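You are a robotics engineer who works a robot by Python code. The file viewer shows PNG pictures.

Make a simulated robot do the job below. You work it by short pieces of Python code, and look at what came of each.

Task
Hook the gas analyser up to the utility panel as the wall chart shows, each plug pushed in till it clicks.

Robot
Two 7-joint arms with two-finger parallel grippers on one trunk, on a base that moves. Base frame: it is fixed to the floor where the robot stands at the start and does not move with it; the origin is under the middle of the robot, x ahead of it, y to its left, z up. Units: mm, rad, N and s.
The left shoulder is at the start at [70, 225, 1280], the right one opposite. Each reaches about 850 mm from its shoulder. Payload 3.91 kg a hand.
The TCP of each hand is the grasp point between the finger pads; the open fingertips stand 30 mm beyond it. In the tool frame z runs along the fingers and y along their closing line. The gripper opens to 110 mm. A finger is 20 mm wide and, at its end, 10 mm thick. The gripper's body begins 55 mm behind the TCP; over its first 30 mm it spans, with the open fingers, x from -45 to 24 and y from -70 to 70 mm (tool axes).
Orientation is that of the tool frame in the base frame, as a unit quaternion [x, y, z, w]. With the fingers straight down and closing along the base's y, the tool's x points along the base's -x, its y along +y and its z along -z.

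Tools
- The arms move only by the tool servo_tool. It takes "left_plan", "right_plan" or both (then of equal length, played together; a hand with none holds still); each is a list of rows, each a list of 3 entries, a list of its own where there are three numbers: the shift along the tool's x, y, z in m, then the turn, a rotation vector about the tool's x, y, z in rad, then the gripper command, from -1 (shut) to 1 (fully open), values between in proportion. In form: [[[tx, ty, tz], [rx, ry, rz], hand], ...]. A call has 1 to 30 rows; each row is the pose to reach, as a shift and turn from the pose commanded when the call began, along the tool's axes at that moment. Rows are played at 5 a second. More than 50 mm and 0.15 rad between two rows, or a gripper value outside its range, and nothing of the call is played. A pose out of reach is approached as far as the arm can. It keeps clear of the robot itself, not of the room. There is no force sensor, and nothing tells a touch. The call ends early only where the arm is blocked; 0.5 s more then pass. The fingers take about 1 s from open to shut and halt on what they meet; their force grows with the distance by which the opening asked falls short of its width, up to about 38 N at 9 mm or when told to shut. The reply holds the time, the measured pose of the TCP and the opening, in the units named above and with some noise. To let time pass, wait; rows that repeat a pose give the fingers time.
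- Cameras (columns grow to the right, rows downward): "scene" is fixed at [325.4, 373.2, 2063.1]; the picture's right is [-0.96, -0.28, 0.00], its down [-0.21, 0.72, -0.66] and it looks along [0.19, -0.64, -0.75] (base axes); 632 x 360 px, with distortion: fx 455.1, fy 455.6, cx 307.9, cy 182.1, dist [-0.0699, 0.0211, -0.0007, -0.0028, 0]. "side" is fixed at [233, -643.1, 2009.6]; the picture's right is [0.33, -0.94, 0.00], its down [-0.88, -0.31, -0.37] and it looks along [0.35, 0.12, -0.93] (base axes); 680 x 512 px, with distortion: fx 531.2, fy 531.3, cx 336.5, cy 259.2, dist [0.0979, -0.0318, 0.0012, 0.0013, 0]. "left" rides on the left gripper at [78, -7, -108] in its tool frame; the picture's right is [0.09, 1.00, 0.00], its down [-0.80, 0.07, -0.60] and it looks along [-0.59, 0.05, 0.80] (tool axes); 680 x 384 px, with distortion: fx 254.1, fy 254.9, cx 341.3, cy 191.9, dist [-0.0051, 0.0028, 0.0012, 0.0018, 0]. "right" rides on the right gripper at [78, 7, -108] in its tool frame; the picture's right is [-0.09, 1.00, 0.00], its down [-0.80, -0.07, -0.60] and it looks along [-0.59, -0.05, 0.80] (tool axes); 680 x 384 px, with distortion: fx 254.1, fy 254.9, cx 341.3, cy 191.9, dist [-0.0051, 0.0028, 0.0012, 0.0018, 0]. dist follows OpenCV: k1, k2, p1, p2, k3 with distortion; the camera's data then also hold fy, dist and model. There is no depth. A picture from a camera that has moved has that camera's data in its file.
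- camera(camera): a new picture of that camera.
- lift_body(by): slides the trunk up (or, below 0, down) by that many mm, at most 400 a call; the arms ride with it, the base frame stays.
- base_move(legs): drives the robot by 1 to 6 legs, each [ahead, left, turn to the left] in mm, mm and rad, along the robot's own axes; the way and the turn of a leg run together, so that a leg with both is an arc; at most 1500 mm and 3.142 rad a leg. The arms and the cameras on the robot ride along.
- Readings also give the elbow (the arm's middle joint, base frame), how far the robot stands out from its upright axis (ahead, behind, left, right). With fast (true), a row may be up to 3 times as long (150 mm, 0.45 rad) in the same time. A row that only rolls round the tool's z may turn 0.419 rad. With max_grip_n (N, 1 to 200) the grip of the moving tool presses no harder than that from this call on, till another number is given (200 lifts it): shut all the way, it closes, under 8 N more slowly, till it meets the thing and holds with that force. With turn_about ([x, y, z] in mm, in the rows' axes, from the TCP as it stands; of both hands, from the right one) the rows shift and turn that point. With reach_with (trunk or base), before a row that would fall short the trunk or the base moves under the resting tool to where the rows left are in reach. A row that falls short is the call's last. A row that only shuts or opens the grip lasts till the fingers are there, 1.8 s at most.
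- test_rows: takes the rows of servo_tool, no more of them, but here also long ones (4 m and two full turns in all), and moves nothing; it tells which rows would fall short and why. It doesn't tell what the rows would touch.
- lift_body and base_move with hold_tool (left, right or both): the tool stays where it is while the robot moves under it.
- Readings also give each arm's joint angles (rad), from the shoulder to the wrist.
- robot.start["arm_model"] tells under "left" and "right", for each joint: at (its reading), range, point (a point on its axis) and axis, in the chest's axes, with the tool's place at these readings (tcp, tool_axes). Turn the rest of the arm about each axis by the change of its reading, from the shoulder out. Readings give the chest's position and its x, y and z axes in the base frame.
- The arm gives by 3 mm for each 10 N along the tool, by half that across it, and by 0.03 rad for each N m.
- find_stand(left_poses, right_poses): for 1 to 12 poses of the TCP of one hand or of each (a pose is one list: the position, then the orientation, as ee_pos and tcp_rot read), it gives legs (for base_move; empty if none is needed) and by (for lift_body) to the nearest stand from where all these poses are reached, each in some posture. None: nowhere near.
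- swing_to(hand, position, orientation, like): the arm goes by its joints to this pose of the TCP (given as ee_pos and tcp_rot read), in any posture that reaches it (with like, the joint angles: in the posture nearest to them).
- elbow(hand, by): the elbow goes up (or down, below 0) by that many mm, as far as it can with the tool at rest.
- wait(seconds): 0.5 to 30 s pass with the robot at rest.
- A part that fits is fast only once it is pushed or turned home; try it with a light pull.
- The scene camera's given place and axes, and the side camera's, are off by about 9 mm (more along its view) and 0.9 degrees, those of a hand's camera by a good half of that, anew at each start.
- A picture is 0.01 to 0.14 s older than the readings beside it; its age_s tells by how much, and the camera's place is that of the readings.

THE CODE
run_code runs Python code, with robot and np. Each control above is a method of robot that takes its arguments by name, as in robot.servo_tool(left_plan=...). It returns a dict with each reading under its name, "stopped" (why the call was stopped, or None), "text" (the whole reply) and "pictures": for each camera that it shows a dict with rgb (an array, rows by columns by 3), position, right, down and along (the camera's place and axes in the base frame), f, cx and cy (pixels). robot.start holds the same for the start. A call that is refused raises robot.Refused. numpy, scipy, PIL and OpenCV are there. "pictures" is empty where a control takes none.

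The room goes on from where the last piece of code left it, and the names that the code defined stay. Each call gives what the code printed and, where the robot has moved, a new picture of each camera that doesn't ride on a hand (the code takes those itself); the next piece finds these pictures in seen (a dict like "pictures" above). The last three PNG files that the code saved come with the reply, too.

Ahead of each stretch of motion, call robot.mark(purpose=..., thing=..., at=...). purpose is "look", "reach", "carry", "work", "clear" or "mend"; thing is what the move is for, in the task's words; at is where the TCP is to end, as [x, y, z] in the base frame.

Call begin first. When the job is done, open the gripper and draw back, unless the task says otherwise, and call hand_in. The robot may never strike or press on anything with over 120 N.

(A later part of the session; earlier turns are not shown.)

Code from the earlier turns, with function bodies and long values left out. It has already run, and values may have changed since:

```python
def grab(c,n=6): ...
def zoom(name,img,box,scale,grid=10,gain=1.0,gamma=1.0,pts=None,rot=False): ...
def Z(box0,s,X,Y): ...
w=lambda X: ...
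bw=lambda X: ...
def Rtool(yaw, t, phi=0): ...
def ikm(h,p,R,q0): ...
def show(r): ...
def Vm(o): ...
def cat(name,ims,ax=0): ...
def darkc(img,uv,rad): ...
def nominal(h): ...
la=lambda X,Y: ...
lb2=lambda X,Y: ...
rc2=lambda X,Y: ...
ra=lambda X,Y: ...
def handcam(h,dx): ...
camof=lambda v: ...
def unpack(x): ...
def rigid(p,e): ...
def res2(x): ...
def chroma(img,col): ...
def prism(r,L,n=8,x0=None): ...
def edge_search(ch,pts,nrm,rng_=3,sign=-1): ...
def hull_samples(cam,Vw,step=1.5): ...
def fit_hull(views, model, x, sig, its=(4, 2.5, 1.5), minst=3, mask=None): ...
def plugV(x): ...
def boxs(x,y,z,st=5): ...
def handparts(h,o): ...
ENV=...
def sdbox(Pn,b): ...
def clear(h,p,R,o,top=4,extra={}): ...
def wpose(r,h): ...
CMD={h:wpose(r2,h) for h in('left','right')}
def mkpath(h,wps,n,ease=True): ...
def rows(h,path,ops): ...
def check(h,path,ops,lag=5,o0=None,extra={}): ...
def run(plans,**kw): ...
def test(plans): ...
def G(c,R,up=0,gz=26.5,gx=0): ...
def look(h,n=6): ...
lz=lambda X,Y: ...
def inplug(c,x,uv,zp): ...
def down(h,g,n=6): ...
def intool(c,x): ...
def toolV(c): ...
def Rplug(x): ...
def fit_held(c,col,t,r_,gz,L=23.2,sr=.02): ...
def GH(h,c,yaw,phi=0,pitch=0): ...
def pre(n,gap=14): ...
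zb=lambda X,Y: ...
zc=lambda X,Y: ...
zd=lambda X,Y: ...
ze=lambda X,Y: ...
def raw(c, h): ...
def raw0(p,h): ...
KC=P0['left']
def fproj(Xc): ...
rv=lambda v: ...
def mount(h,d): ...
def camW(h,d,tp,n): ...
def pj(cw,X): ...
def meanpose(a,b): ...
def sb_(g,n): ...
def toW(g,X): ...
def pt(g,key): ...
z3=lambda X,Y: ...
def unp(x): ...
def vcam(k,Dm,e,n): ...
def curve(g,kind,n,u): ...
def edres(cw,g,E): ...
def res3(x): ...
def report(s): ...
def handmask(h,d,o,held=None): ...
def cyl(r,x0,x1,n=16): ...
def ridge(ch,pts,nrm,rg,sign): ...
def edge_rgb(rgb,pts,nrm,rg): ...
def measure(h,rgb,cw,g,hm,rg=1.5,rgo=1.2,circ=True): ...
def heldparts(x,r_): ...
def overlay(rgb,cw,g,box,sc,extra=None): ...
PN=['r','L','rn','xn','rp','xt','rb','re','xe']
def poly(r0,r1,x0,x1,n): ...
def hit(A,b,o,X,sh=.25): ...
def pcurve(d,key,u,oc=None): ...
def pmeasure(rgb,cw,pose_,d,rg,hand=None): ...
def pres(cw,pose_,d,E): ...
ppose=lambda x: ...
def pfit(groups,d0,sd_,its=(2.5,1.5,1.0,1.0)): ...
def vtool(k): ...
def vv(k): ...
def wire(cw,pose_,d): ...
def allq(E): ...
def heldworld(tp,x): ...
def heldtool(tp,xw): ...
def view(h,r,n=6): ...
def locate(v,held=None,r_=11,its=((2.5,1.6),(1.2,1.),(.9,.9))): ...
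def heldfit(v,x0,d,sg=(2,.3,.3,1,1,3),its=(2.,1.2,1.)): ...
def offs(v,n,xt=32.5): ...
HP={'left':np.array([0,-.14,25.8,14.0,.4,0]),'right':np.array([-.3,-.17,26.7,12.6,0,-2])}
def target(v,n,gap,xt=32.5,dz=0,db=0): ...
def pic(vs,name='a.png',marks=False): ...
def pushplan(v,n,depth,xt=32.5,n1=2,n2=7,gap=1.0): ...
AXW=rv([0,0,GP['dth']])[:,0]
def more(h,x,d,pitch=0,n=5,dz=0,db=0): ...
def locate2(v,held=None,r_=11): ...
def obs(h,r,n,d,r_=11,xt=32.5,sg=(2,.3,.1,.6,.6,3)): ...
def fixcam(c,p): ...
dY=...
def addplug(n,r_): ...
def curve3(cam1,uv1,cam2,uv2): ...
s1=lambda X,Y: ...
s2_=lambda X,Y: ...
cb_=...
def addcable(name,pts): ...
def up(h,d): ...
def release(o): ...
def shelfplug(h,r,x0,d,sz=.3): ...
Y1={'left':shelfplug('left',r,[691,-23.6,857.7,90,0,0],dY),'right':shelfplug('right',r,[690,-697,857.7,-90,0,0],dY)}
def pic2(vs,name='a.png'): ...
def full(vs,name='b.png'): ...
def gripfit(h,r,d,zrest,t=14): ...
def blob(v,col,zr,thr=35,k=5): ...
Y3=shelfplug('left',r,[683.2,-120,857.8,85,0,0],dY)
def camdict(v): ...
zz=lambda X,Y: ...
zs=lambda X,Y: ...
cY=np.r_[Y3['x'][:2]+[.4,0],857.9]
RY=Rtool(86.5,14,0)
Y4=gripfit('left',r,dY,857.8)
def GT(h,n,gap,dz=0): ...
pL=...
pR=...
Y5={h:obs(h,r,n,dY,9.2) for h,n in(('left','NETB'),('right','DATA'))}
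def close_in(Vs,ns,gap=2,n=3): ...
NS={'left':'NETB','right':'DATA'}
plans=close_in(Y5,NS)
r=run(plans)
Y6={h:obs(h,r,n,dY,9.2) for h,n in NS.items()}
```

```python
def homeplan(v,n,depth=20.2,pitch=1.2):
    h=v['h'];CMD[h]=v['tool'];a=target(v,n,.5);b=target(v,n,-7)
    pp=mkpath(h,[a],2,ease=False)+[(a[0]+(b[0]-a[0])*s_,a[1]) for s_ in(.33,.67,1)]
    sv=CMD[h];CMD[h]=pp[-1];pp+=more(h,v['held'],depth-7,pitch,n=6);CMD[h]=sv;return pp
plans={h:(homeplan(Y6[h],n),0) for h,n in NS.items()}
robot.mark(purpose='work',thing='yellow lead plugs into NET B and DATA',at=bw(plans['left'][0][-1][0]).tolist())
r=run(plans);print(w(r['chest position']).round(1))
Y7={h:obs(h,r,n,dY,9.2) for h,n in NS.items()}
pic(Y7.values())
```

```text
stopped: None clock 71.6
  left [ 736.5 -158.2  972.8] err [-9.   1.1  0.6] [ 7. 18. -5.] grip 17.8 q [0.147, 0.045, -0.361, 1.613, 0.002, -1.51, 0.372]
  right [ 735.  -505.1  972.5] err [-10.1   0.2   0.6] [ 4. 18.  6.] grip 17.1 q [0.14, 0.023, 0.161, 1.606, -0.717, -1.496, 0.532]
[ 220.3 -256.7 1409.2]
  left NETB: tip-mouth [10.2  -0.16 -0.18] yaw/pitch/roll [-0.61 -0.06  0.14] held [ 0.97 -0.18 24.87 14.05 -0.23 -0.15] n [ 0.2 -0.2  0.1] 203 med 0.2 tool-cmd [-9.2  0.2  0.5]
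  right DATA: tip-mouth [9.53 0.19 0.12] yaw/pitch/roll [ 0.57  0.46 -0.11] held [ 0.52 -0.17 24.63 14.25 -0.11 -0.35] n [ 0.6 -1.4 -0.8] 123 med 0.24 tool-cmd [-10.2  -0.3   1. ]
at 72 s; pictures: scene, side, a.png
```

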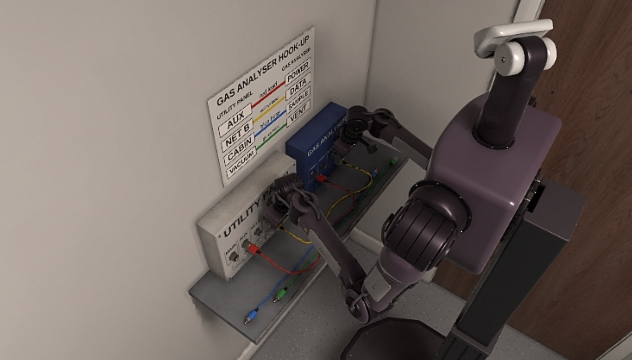

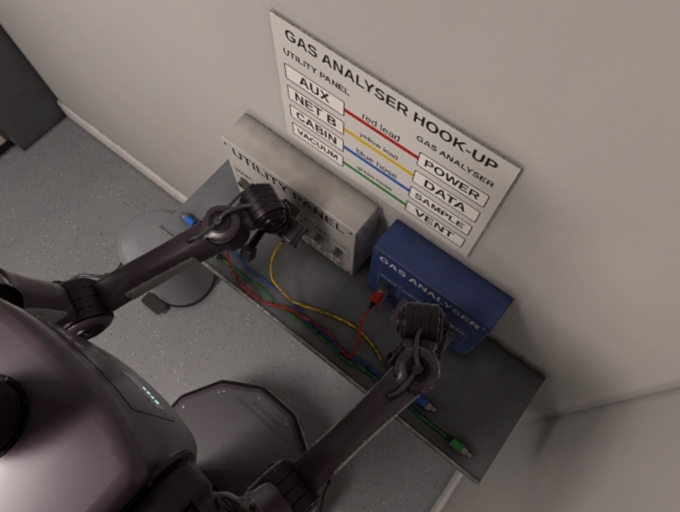

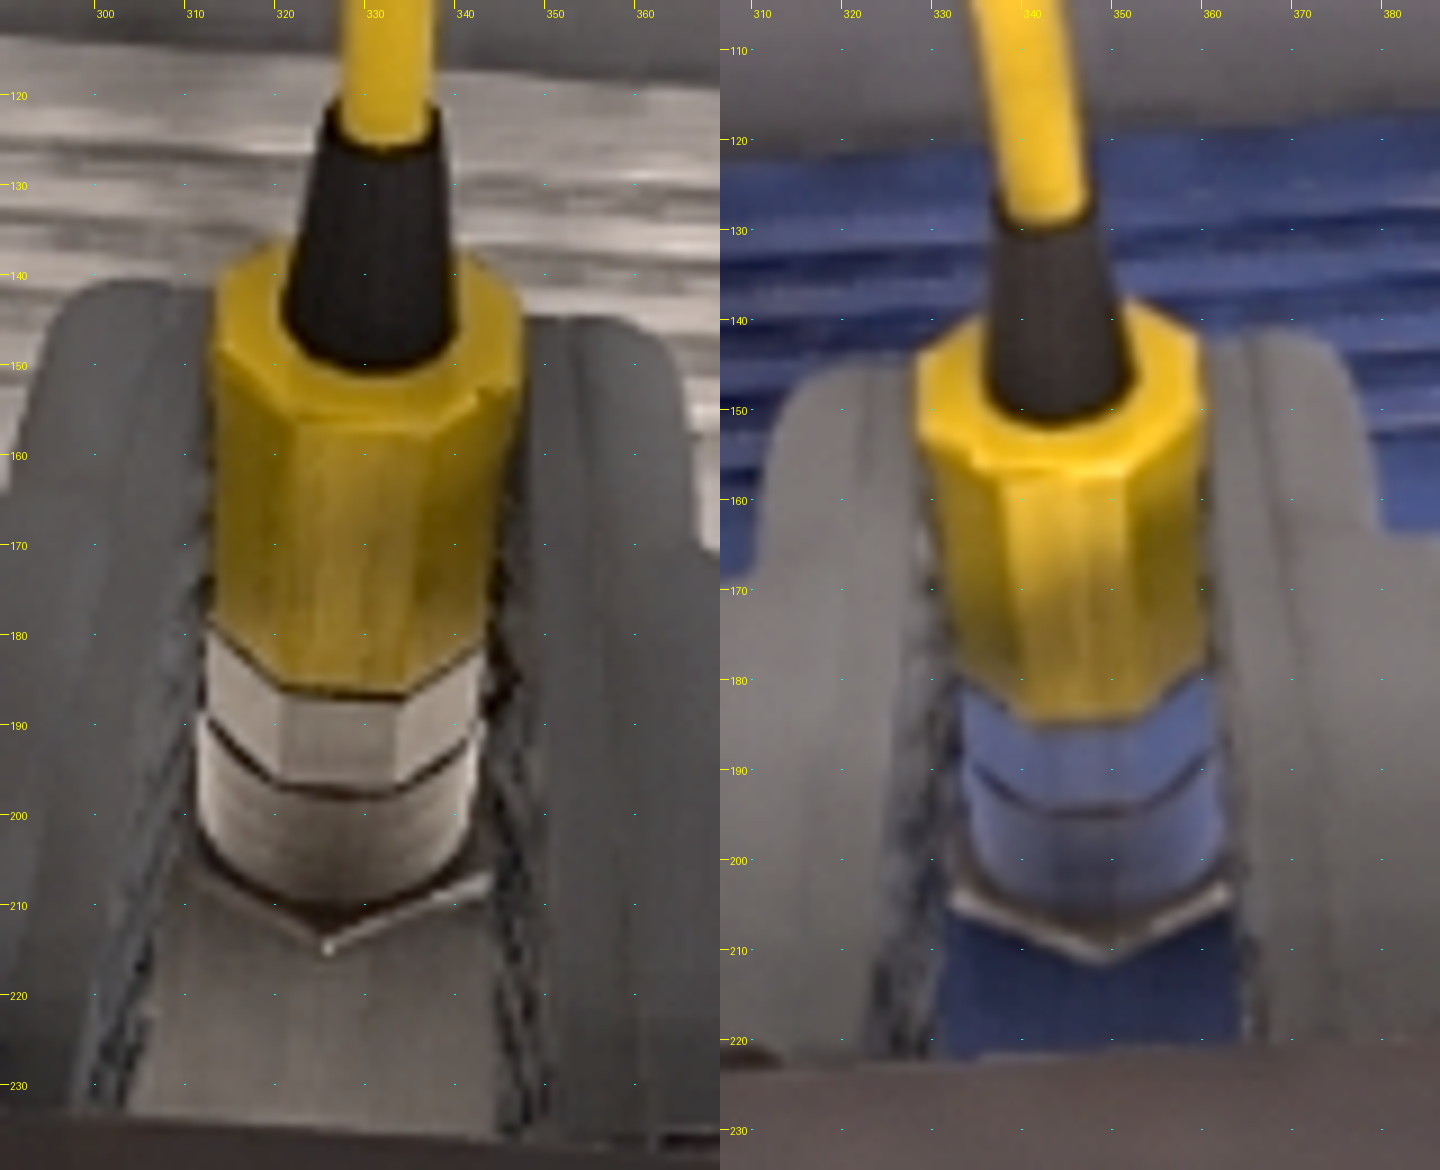

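```python
def pullplan(v,extra=3.0,pitch=1.2):
    h=v['h'];back=(CMD[h][0]-v['tool'][0])@AXW;return more(h,v['held'],-(back+extra),-pitch,n=4)
plans={h:(pullplan(Y7[h]),0) for h in NS}
robot.mark(purpose='work',thing='yellow lead plugs, light pull',at=bw(plans['left'][0][-1][0]).tolist())
r=run(plans);print(w(r['chest position']).round(1))
Y8={h:obs(h,r,n,dY,9.2) for h,n in NS.items()}
pic(Y8.values())
F2={c:grab(c,8) for c in('side','scene')};Cs={c:fixcam(c,F2[c]) for c in F2}
zoom('b.png',F2['side']['rgb'],(170,190,500,470),4.5,gain=1.8,gamma=.8)
zoom('c.png',F2['scene']['rgb'],(220,130,420,330),6.5,gain=1.8,gamma=.8)
```

```text
stopped: None clock 72.8
  left [ 736.5 -158.   972.9] err [2.7 1.2 0.1] [ 1. -1. -3.] grip 17.8 q [0.124, 0.049, -0.361, 1.651, 0.003, -1.518, 0.374]
  right [ 734.8 -505.   972.4] err [ 2.3  0.3 -0.2] [  4. -11.  -0.] grip 17.1 q [0.106, 0.014, 0.171, 1.653, -0.723, -1.497, 0.531]
[ 230.  -255.8 1409.2]
  left NETB: tip-mouth [10.46 -0.41 -0.22] yaw/pitch/roll [-0.73  0.28 -0.65] held [ 0.7  -0.26 24.86 14.25 -0.51 -0.63] n [ 0.5 -0.8  0.1] 200 med 0.31 tool-cmd [ 2.5  0.1 -0. ]
  right DATA: tip-mouth [9.39 0.15 0.25] yaw/pitch/roll [ 0.3  -0.02  0.15] held [ 0.57 -0.17 24.63 14.16 -0.14 -0.2 ] n [ 0.3 -0.6  0. ] 121 med 0.22 tool-cmd [ 2.2 -0.2  0.2]
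at 73 s; pictures: scene, side, a.png, b.png, c.png
```

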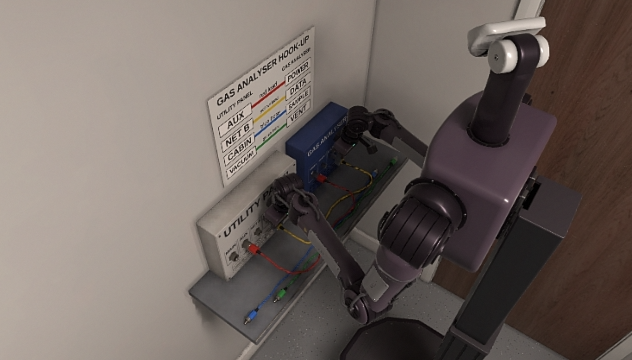

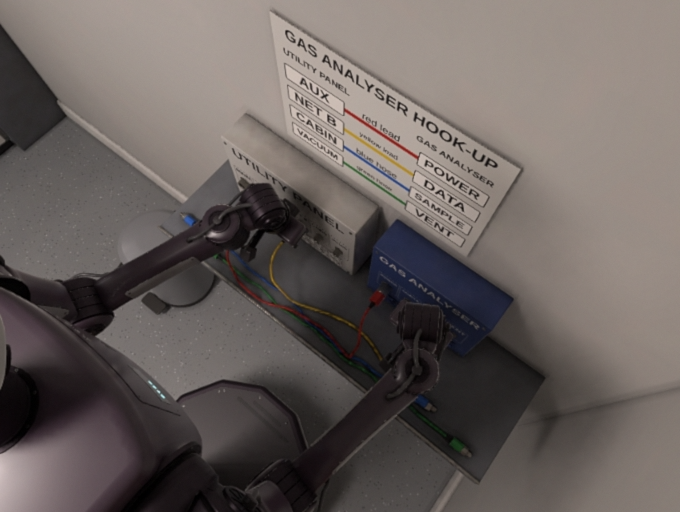

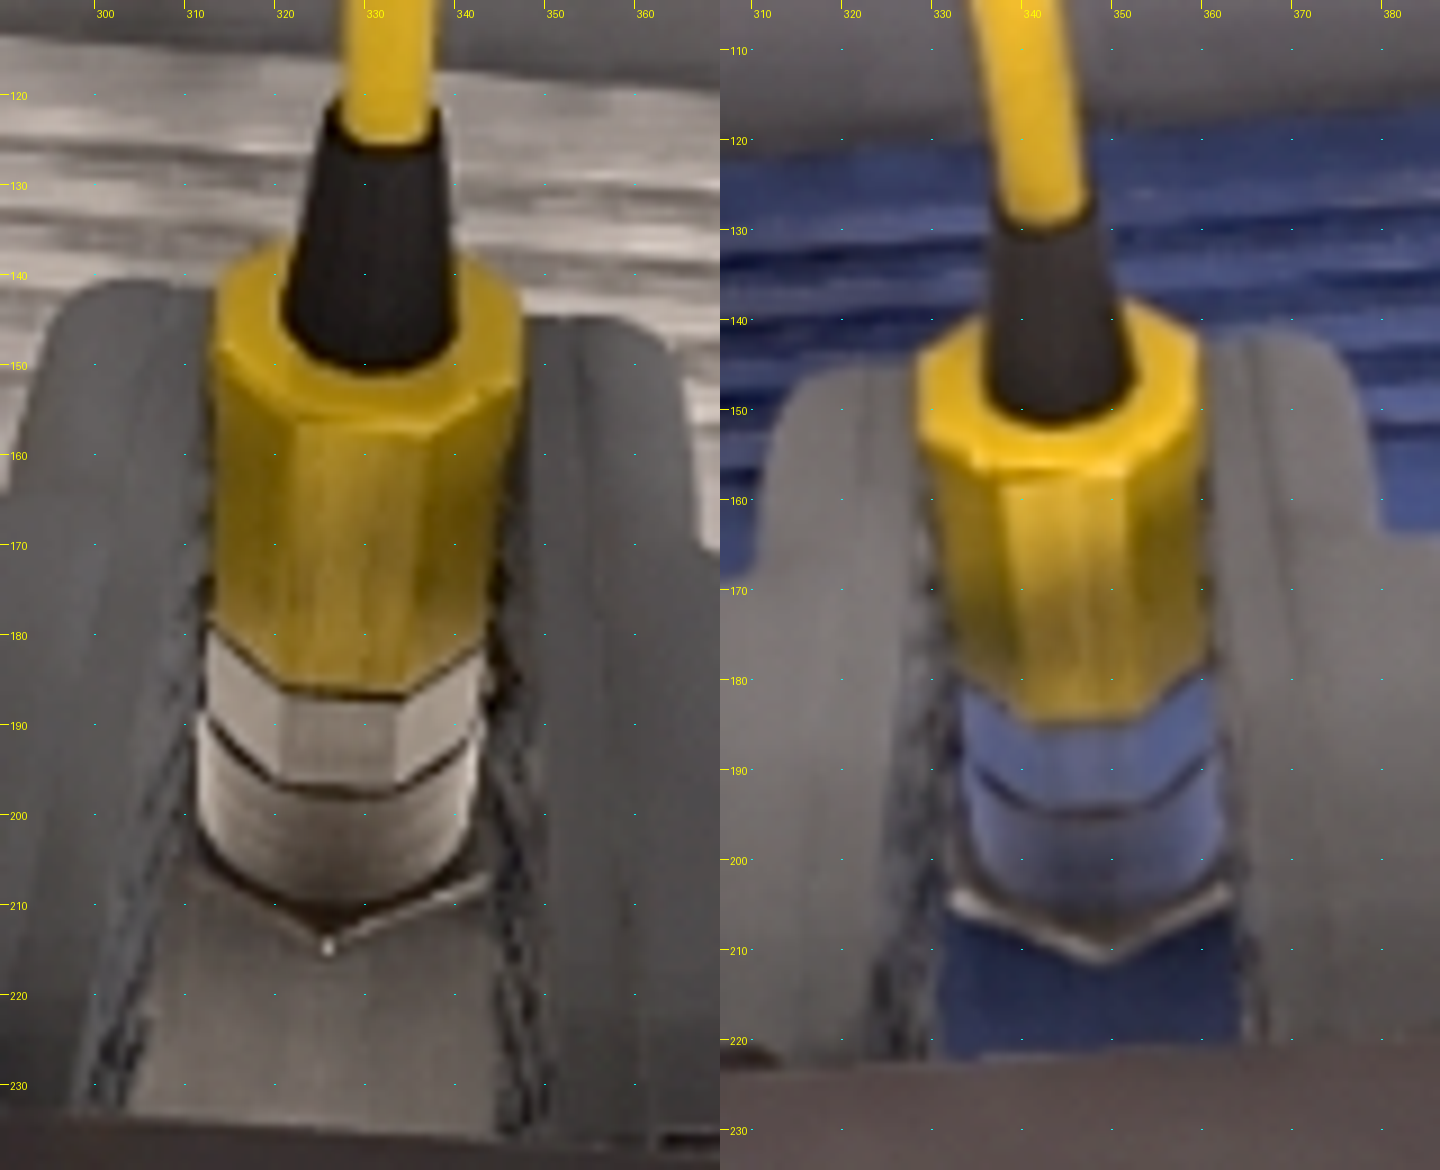

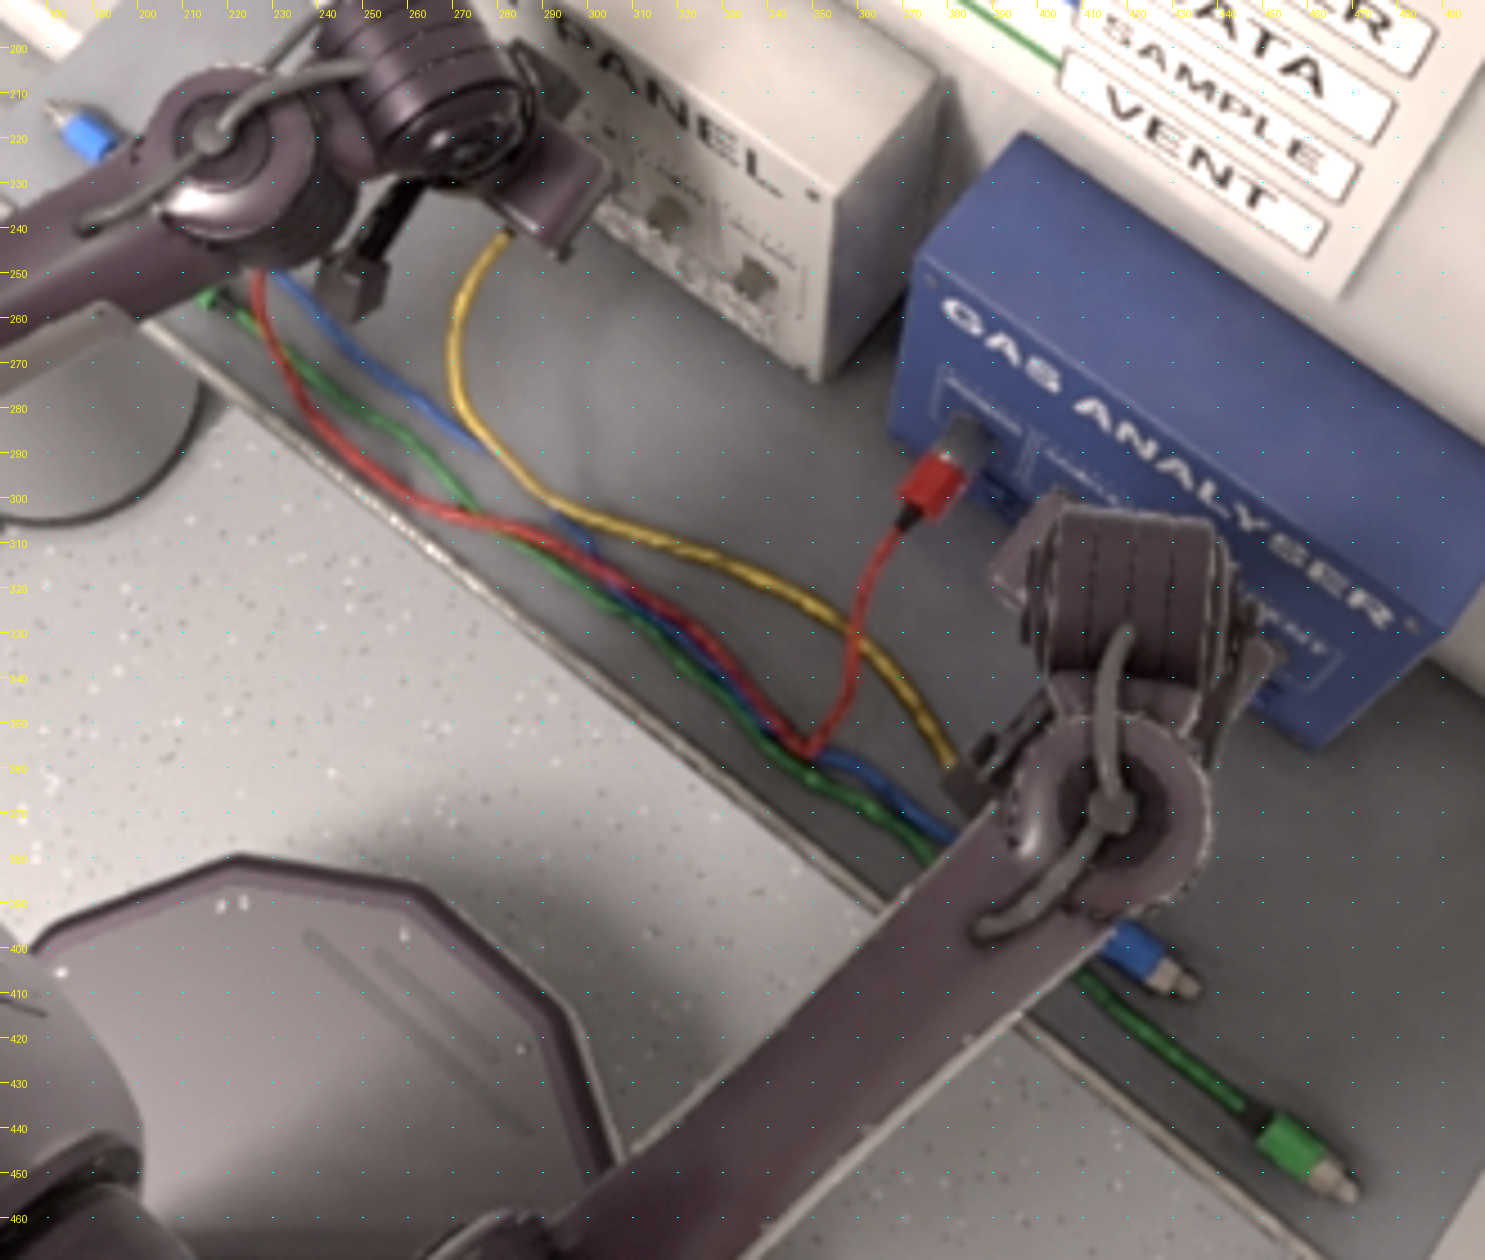

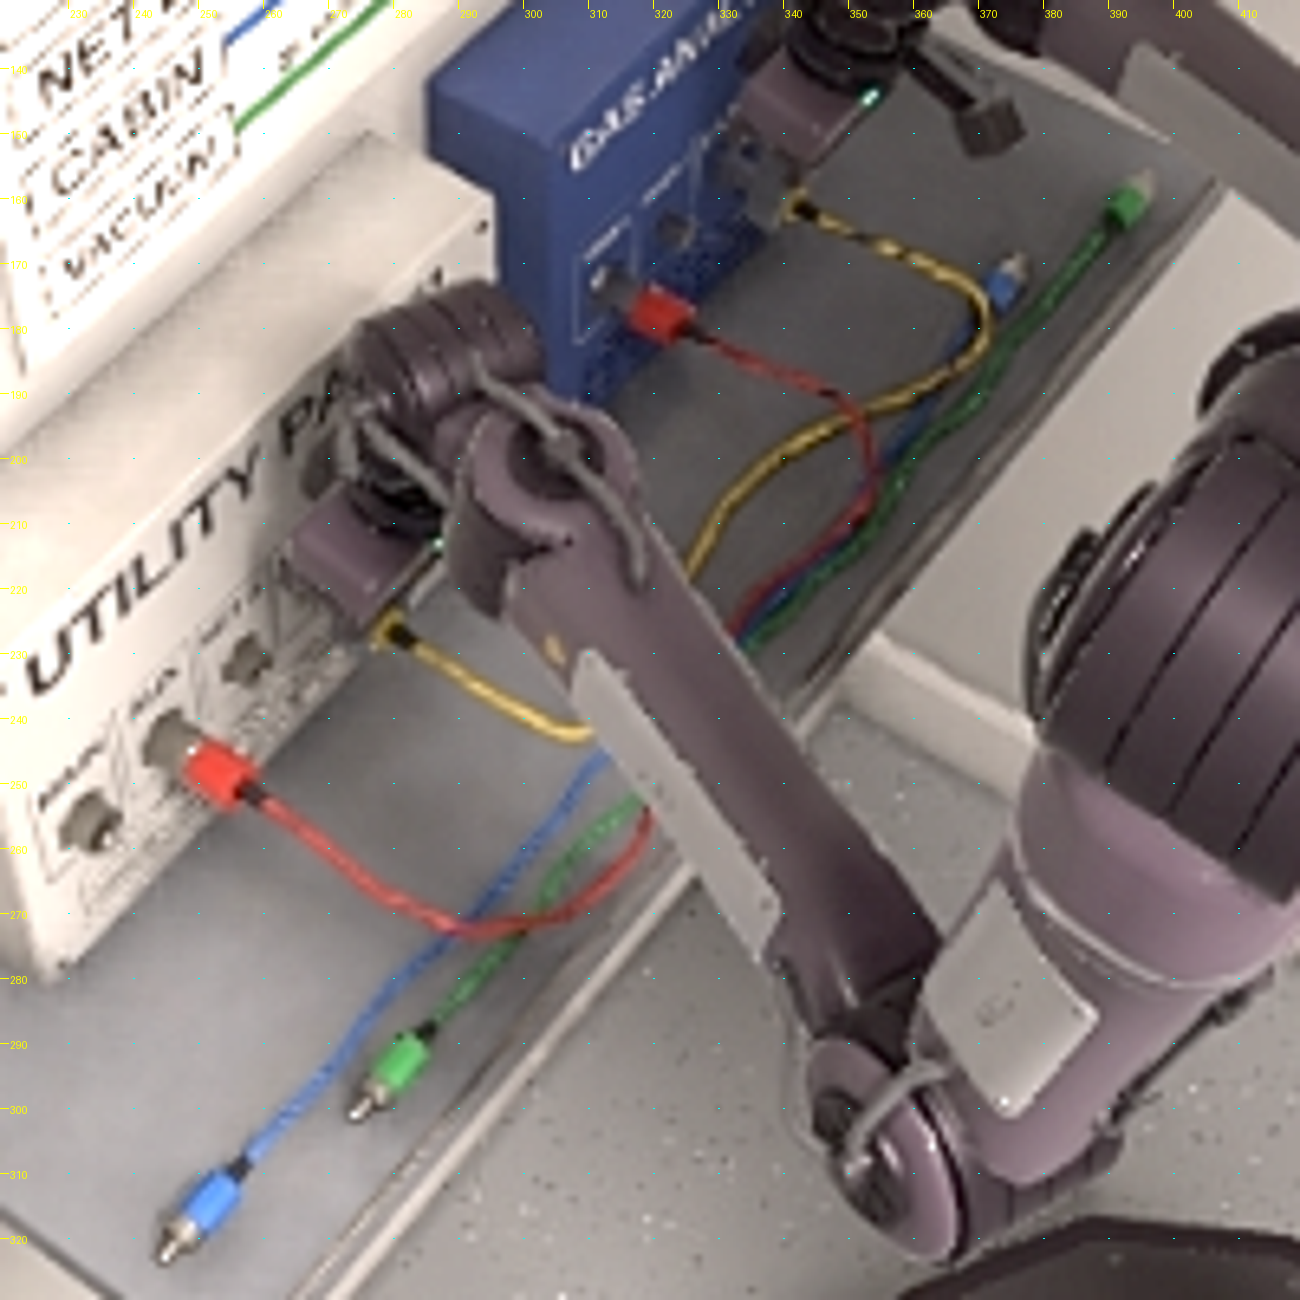

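```python
addplug('NETB',9.2);addplug('DATA',9.2)
for k in [k for k in ENV if k.startswith('cab')]: del ENV[k]
s1=lambda X,Y:Z((170,190),4.5,X,Y);s2_=lambda X,Y:Z((220,130),6.5,X,Y)
rl=curve3(Cs['side'],[s1(*q) for q in[(257,280),(265,330),(295,390),(340,450),(400,497)]],Cs['scene'],[s2_(*q) for q in[(262,800),(320,845),(380,893),(450,927),(520,928),(580,903),(630,860),(650,820)]]);print(rl.round(0))
rr_=curve3(Cs['side'],[s1(*q) for q in[(900,530),(872,580),(855,640),(847,695),(825,735)]],Cs['scene'],[s2_(*q) for q in[(705,340),(770,367),(830,390),(862,420),(873,470),(865,510),(830,550)]]);print(rr_.round(0))
yl=curve3(Cs['side'],[s1(*q) for q in[(503,240),(470,285),(455,340),(460,400)]],Cs['scene'],[s2_(*q) for q in[(415,642),(480,683),(540,722),(570,737),(595,735)]]);print(yl.round(0))
addcable('cabRL',[(716,-51,948),(690,-52,945),(665,-58,935)]+list(rl[1:]));addcable('cabRR',rr_)
addcable('cabYL',list(yl)+[(640,-210,885)]);addcable('cabYR',[(716,-505,948),(690,-506,945),(665,-508,933),(645,-508,912),(638,-500,888),(645,-480,865)])
dB0=np.array([8,24,8,21.5,4.3,31.7,5.3,3.2,-26.3]);sgq=np.array([3,3,.2,4,.5,4])
dB,xb=pfit([(np.array([647,-593,856.6,-90,0,0]),sgq,[vv('r2'),vv('r3')]),(np.array([647,80.4,856.6,90.5,0,0]),sgq,[vv('l2'),vv('l3')]),(np.array([621,-20.8,856.6,91,0,0]),sgq,[(Y1['left']['rgb'],Y1['left']['cw'],(Y1['left']['tool'],28))]),(np.array([620.3,-695,856.6,-89,0,0]),sgq,[(Y1['right']['rgb'],Y1['right']['cw'],(Y1['right']['tool'],28)),vv('r2')])],dB0,np.array([.3,.3,.4,.4,1,.4,.4,.3,.5]))
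print(dict(zip(PN,dB.round(2))),xb.round(1),pfit.med)
RB={'left':Rtool(90,14),'right':Rtool(-90,14)};GZB=25.8
pL=mkpath('left',[up('left',32),G((700,-90,994),Rtool(25,14)),G((665,30,975),Rtool(70,14)),G((648,70,915),Rtool(90,14)),G(np.r_[xb[1,:2],856.6],RB['left'],20,GZB)],22)
pR=mkpath('right',[up('right',32),G((700,-545,990),Rtool(-28,14)),G((660,-585,960),Rtool(-75,14)),G((648,-583,912),Rtool(-90,14)),G(np.r_[xb[0,:2],856.6],RB['right'],20,GZB)],22)
plans={'left':(pL,[29]*11+[24]*11),'right':(pR,[29]*11+[24]*11)}
for h in plans: check(h,*plans[h],o0=29,lag=2)
test(plans)
```

```text
[[ 631.  -66.  912.]
 [ 616.  -82.  900.]
 [ 604. -109.  884.]
 [ 596. -145.  876.]
 [ 599. -181.  866.]]
[[ 715. -397.  948.]
 [ 690. -401.  947.]
 [ 664. -411.  939.]
 [ 645. -422.  924.]
 [ 629. -423.  900.]]
[[ 713. -160.  950.]
 [ 686. -162.  946.]
 [ 663. -170.  931.]
 [ 647. -184.  906.]]
{'r': np.float64(8.34), 'L': np.float64(24.29), 'rn': np.float64(8.31), 'xn': np.float64(21.16), 'rp': np.float64(4.15), 'xt': np.float64(31.63), 'rb': np.float64(5.14), 're': np.float64(3.15), 'xe': np.float64(-26.56)} [[ 647.1 -593.3  856.9  -90.    -0.4    0.8]
 [ 646.7   81.   856.4   89.6   -0.7   -3. ]
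 [ 621.7  -20.8  857.2   89.8   -0.1   -3.5]
 [ 620.5 -693.8  857.9  -90.    -0.1    1.2]] 0.20335575090996114
left step 21.8 0.132 ['5.1:f/plugNETB', '6.3:f/plugNETB', '18.0:f/plugNETB', '24.8:f/plugNETB', '30.4:f/plugNETB', '37.8:f/plugNETB', '43.1:f/bootAUX', '42.0:f/cabRL3', '37.8:f/plugAUX', '36.3:f/bootAUX', '33.8:f/cabRL2', '36.7:f/cabRL2', '46.4:f/cabRL2', '55.7:b/panel', '58.8:b/panel', '63.1:b/panel', '68.9:b/panel', '68.7:b/MAIN', '50.5:f/shelf', '34.6:f/shelf', '24.4:f/shelf', '20.9:f/shelf']
right step 18.2 0.137 ['5.0:f/plugDATA', '5.2:f/plugDATA', '16.3:f/plugDATA', '21.5:f/plugDATA', '25.8:f/plugDATA', '29.0:f/plugDATA', '31.5:f/bootDATA', '34.3:f/bootDATA', '37.7:f/bootDATA', '42.0:f/bootDATA', '46.7:f/cabYR2', '51.1:f/cabYR3', '54.8:b/ana', '57.7:b/ana', '61.0:b/ana', '61.1:f/cabYR5', '58.2:f/cabYR5', '46.3:b/bootDATA', '37.1:b/bootDATA', '32.3:f/shelf', '23.8:f/shelf', '20.9:f/shelf']
every row is in reach
at 73 s; pictures: scene, side
```

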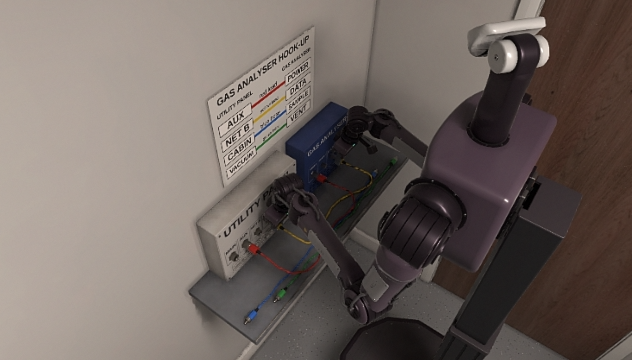

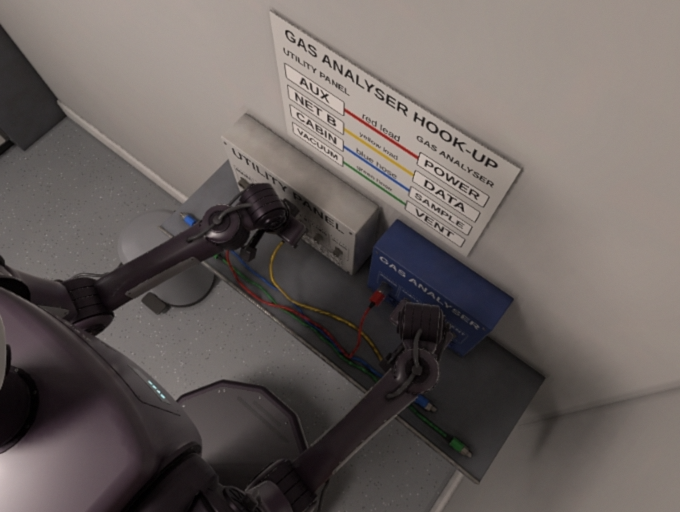

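```python
release.thing='yellow lead plugs';r=release(29)
robot.mark(purpose='reach',thing='blue hose plugs',at=bw(pL[-1][0]).tolist())
r=run(plans)
ZB=856.85
B1={'left':shelfplug('left',r,np.r_[xb[1,:2],ZB,90,0,0],dB,.1),'right':shelfplug('right',r,np.r_[xb[0,:2],ZB,-90,0,0],dB,.1)}
pic2(B1.values());full(B1.values())
F3={c:grab(c,8) for c in('side','scene')};Cs={c:fixcam(c,F3[c]) for c in F3}
zoom('c.png',F3['side']['rgb'],(170,180,500,470),4.5,gain=1.8,gamma=.8)
```

```text
stopped: None clock 73.8
  left [ 737.  -159.   971.4] err [ 3.2  0.2 -1.4] [ 1.  1. -5.] grip 29.3 q [0.124, 0.049, -0.36, 1.648, 0.003, -1.517, 0.372]
  right [ 732.4 -505.2  972. ] err [-0.   0.1 -0.6] [-2. -2.  1.] grip 29.3 q [0.105, 0.012, 0.171, 1.655, -0.723, -1.51, 0.531]
stopped: None clock 79.3
  left [648.5  70.6 901.9] err [1.8 0.6 0.9] [ 4.  3. -2.] grip 23.8 q [-0.082, 0.25, -0.14, 1.628, 0.567, -1.552, 1.176]
  right [ 649.  -583.9  900.2] err [ 2.  -1.7 -0.8] [0. 0. 5.] grip 24.4 q [-0.073, 0.248, -0.063, 1.625, -0.024, -1.546, 1.656]
  left plug [646.26  81.25 856.86  90.33   0.14  -3.85] in tool [ 0.8  1.6 45.9 14.3  0.5 -4. ] med 0.19 147 n [0. 0. 0.] 0 tool-cmd [1.2 0.9 0.5]
  right plug [ 646.17 -591.99  856.92  -85.38   -0.66    0.1 ] in tool [ 1.5 -3.3 43.3 13.3  4.4  0.2] med 0.17 128 n [0.5 0.  0.4] 22 tool-cmd [ 2.4 -0.8 -1.7]
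at 79 s; pictures: scene, side, a.png, b.png, c.png
```

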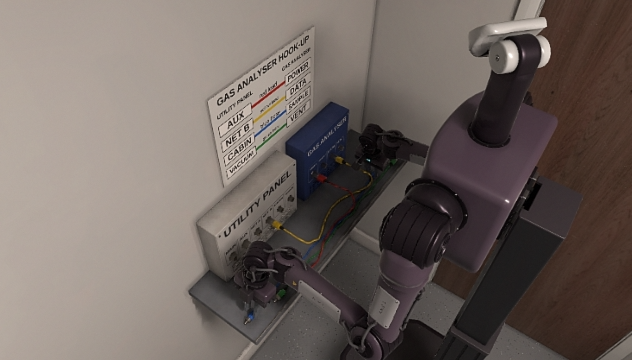

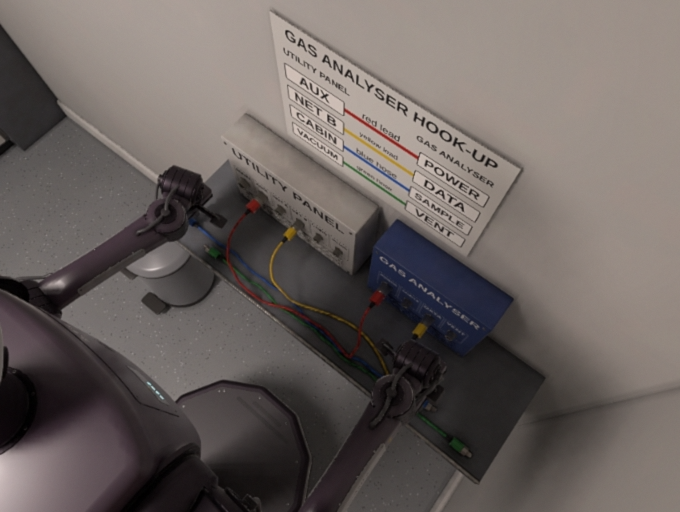

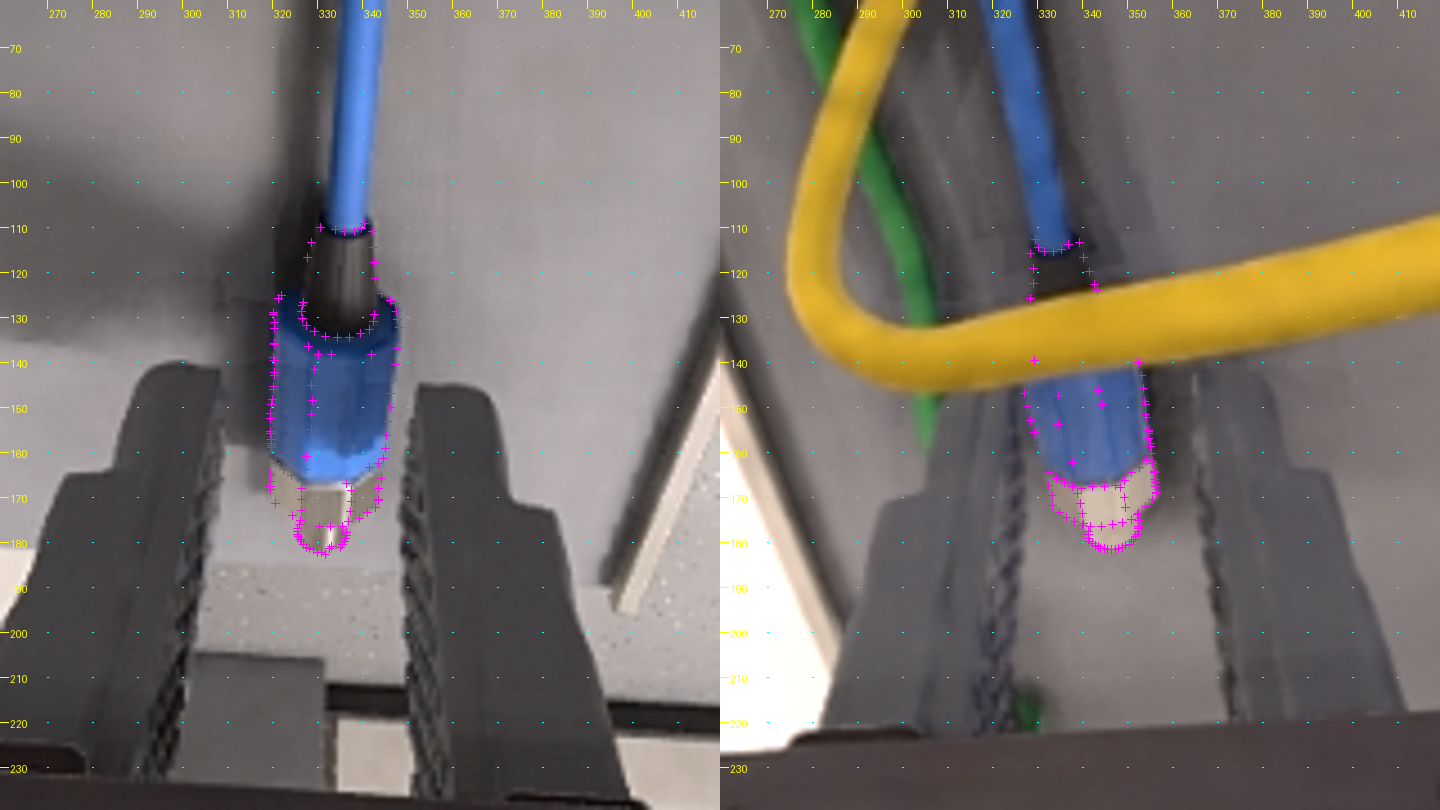

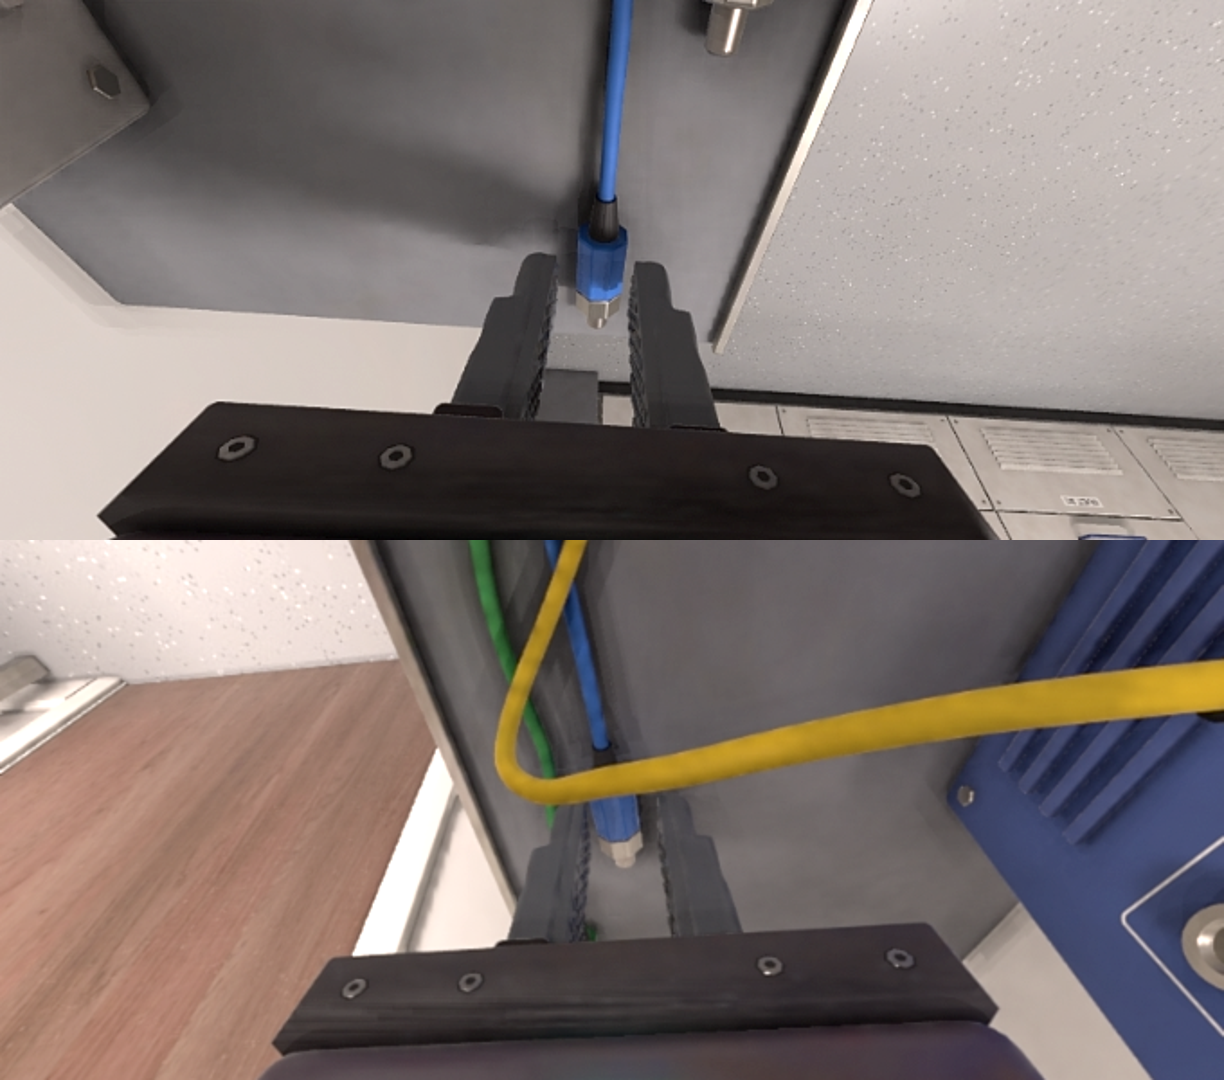

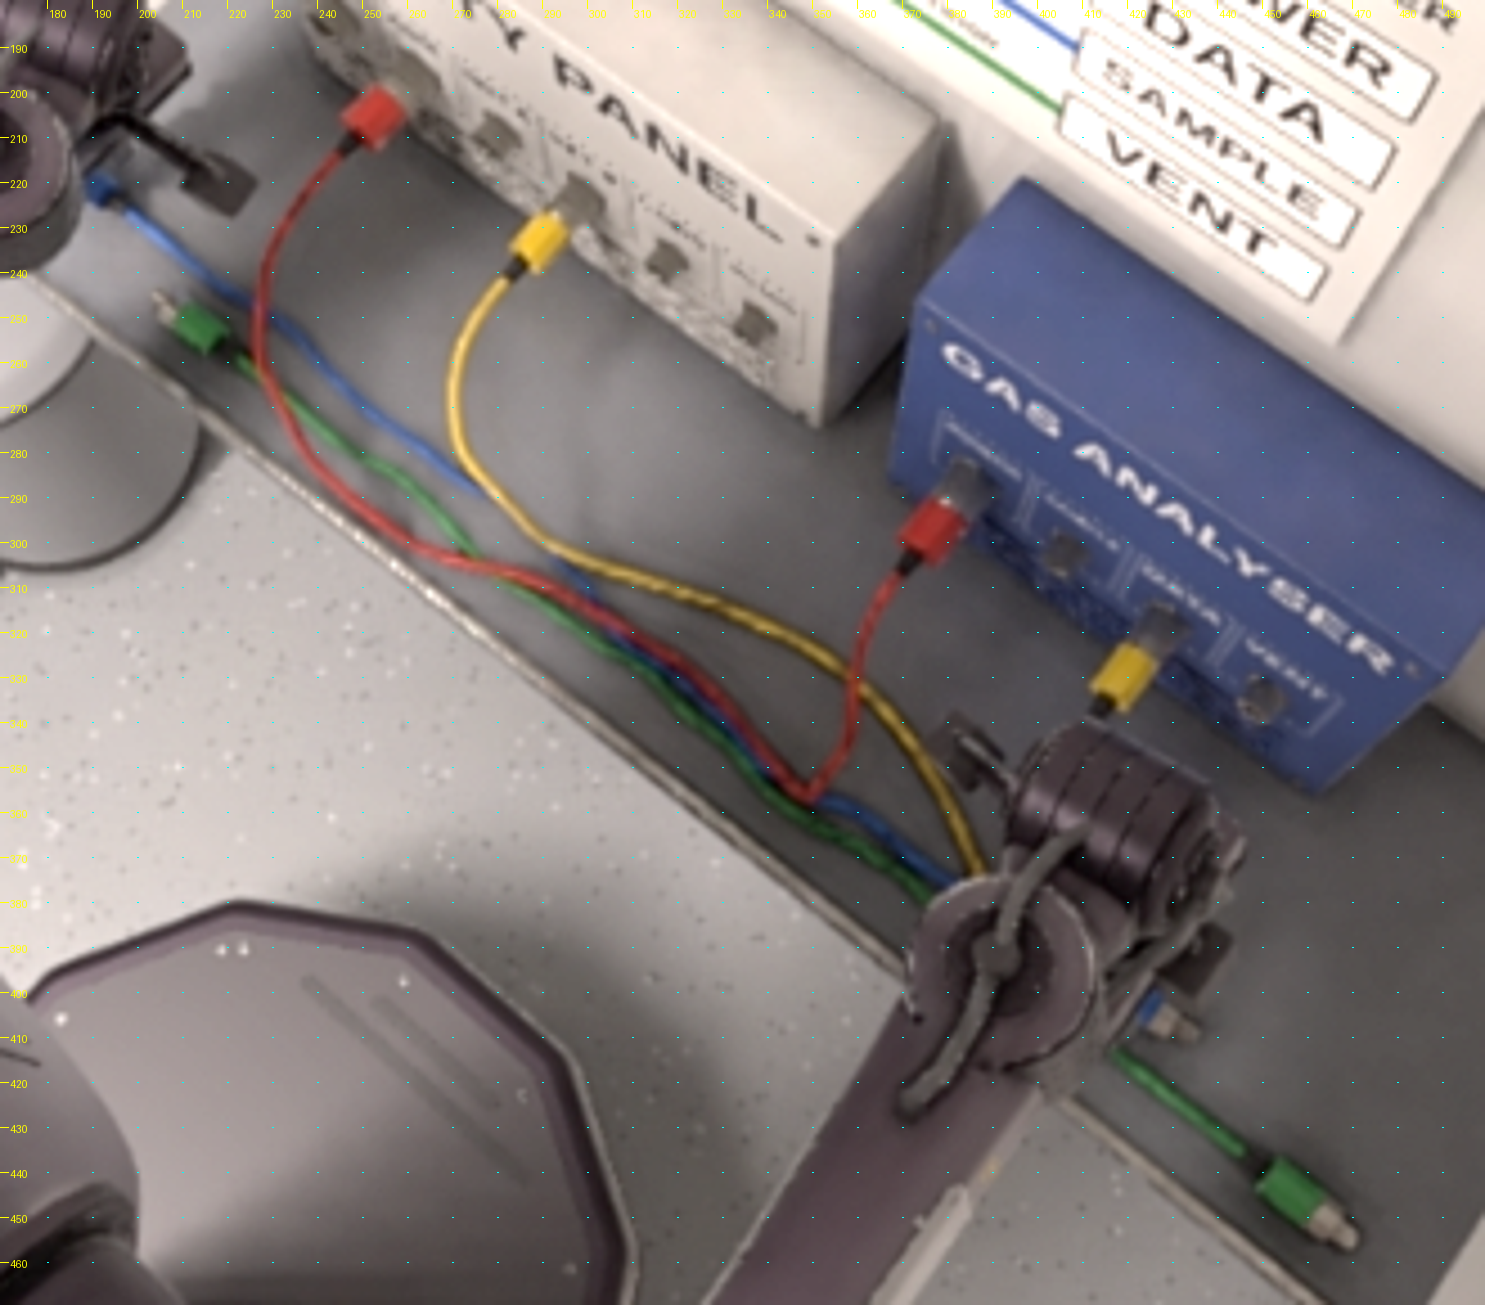

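```python
v=B1['right'];ch=chroma(v['rgb'],'yel')
def colwidth(v,ch,u,v0,v1,dia):
    col=ch[v0:v1,u-1:u+2].mean(1);f_=np.interp(np.arange(0,v1-v0-1,.05),np.arange(v1-v0),col);k=np.nonzero(f_>.5*col.max())[0];wd=len(k)*.05;yv=v0+k.mean()*.05
    n_=np.array([(u-KC['cx'])/KC['f'],(yv-KC['cy'])/KC['fy'],1]);return wd,(v['cw'][0]+v['cw'][1]@n_*(dia*255*np.sqrt(1+n_[1]**2)/wd)).round(0)
ya=[]
for u in(660,560,460,400,360,320,300):
    wd,X=colwidth(v,ch,u,55,160,5.0) if u>310 else colwidth(v,ch,u,115,160,5.0);print(u,round(wd,1),X);ya.append(X)
for k in [k for k in ENV if k.startswith('cabYR')]: del ENV[k]
addcable('cabYR',ya+[(622,-530,895),(632,-515,870)])
plans={}
for h in B1:
    v=B1[h];CMD[h]=v['tool'];pp=mkpath(h,[G(np.r_[v['x'][:2],ZB+.1],Rtool(v['x'][3]-(1.5 if h=='right' else 0),14),0,GZB)],5);plans[h]=(pp+pp[-1:],[24]*5+[0]);check(h,*plans[h])
print(clear('right',*plans['right'][0][-1],24,5))
```

```text
660 25.8 [ 720. -510.  941.]
560 24.5 [ 700. -511.  941.]
460 21.6 [ 681. -515.  938.]
400 19.5 [ 667. -519.  935.]
360 17.6 [ 656. -524.  931.]
320 15.2 [ 643. -531.  924.]
300 13.3 [ 634. -539.  914.]
left step 6.0 0.003 ['19.4:f/shelf', '13.6:f/shelf', '7.8:f/shelf', '3.3:f/shelf', '1.9:f/shelf', '1.9:f/shelf']
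right step 5.3 0.015 ['17.5:f/shelf', '12.3:f/shelf', '7.1:f/shelf', '3.2:f/shelf', '1.9:f/shelf', '1.9:f/shelf']
[(1.9, 'fing', 'shelf'), (12.5, 'body', 'cabYR19'), (12.8, 'body', 'cabYR18'), (14.2, 'body', 'cabYR17'), (15.7, 'body', 'cabYR16')]
at 79 s; pictures: none, as the robot has not moved
```

```python
robot.mark(purpose='reach',thing='blue hose plugs',at=bw(plans['left'][0][-1][0]).tolist())
r=run(plans)
B2={h:gripfit(h,r,dB,ZB) for h in('left','right')};pic2(B2.values())
```

```text
stopped: None clock 81.2
  left [646.4  76.1 881.6] err [ 0.1  1.1 -0.4] [-5.  0.  1.] grip 15.3 q [-0.075, 0.201, -0.096, 1.562, 0.55, -1.484, 1.157]
  right [ 643.6 -585.8  886.8] err [-2.2 -0.   4.8] [-0. -2. -5.] grip 15.3 q [-0.091, 0.257, -0.068, 1.6, -0.037, -1.492, 1.632]
  left plug [646.27  82.51 856.85  90.24  -0.01   0.69] in tool [-0.42 -0.02 25.96 13.76 -0.16  0.63] med 0.16 111 n [0. 0. 0.] 0 tool-cmd [ 0.   0.9 -0. ]
  right plug [ 644.6  -592.85  856.86  -86.81   -1.37   -0.32] in tool [-0.59 -0.23 30.71 12.69  0.32 -0.41] med 0.12 106 n [ 0.3  0.3 -0.1] 2 tool-cmd [-1.4  0.9  4.5]
at 81 s; pictures: scene, side, a.png
```

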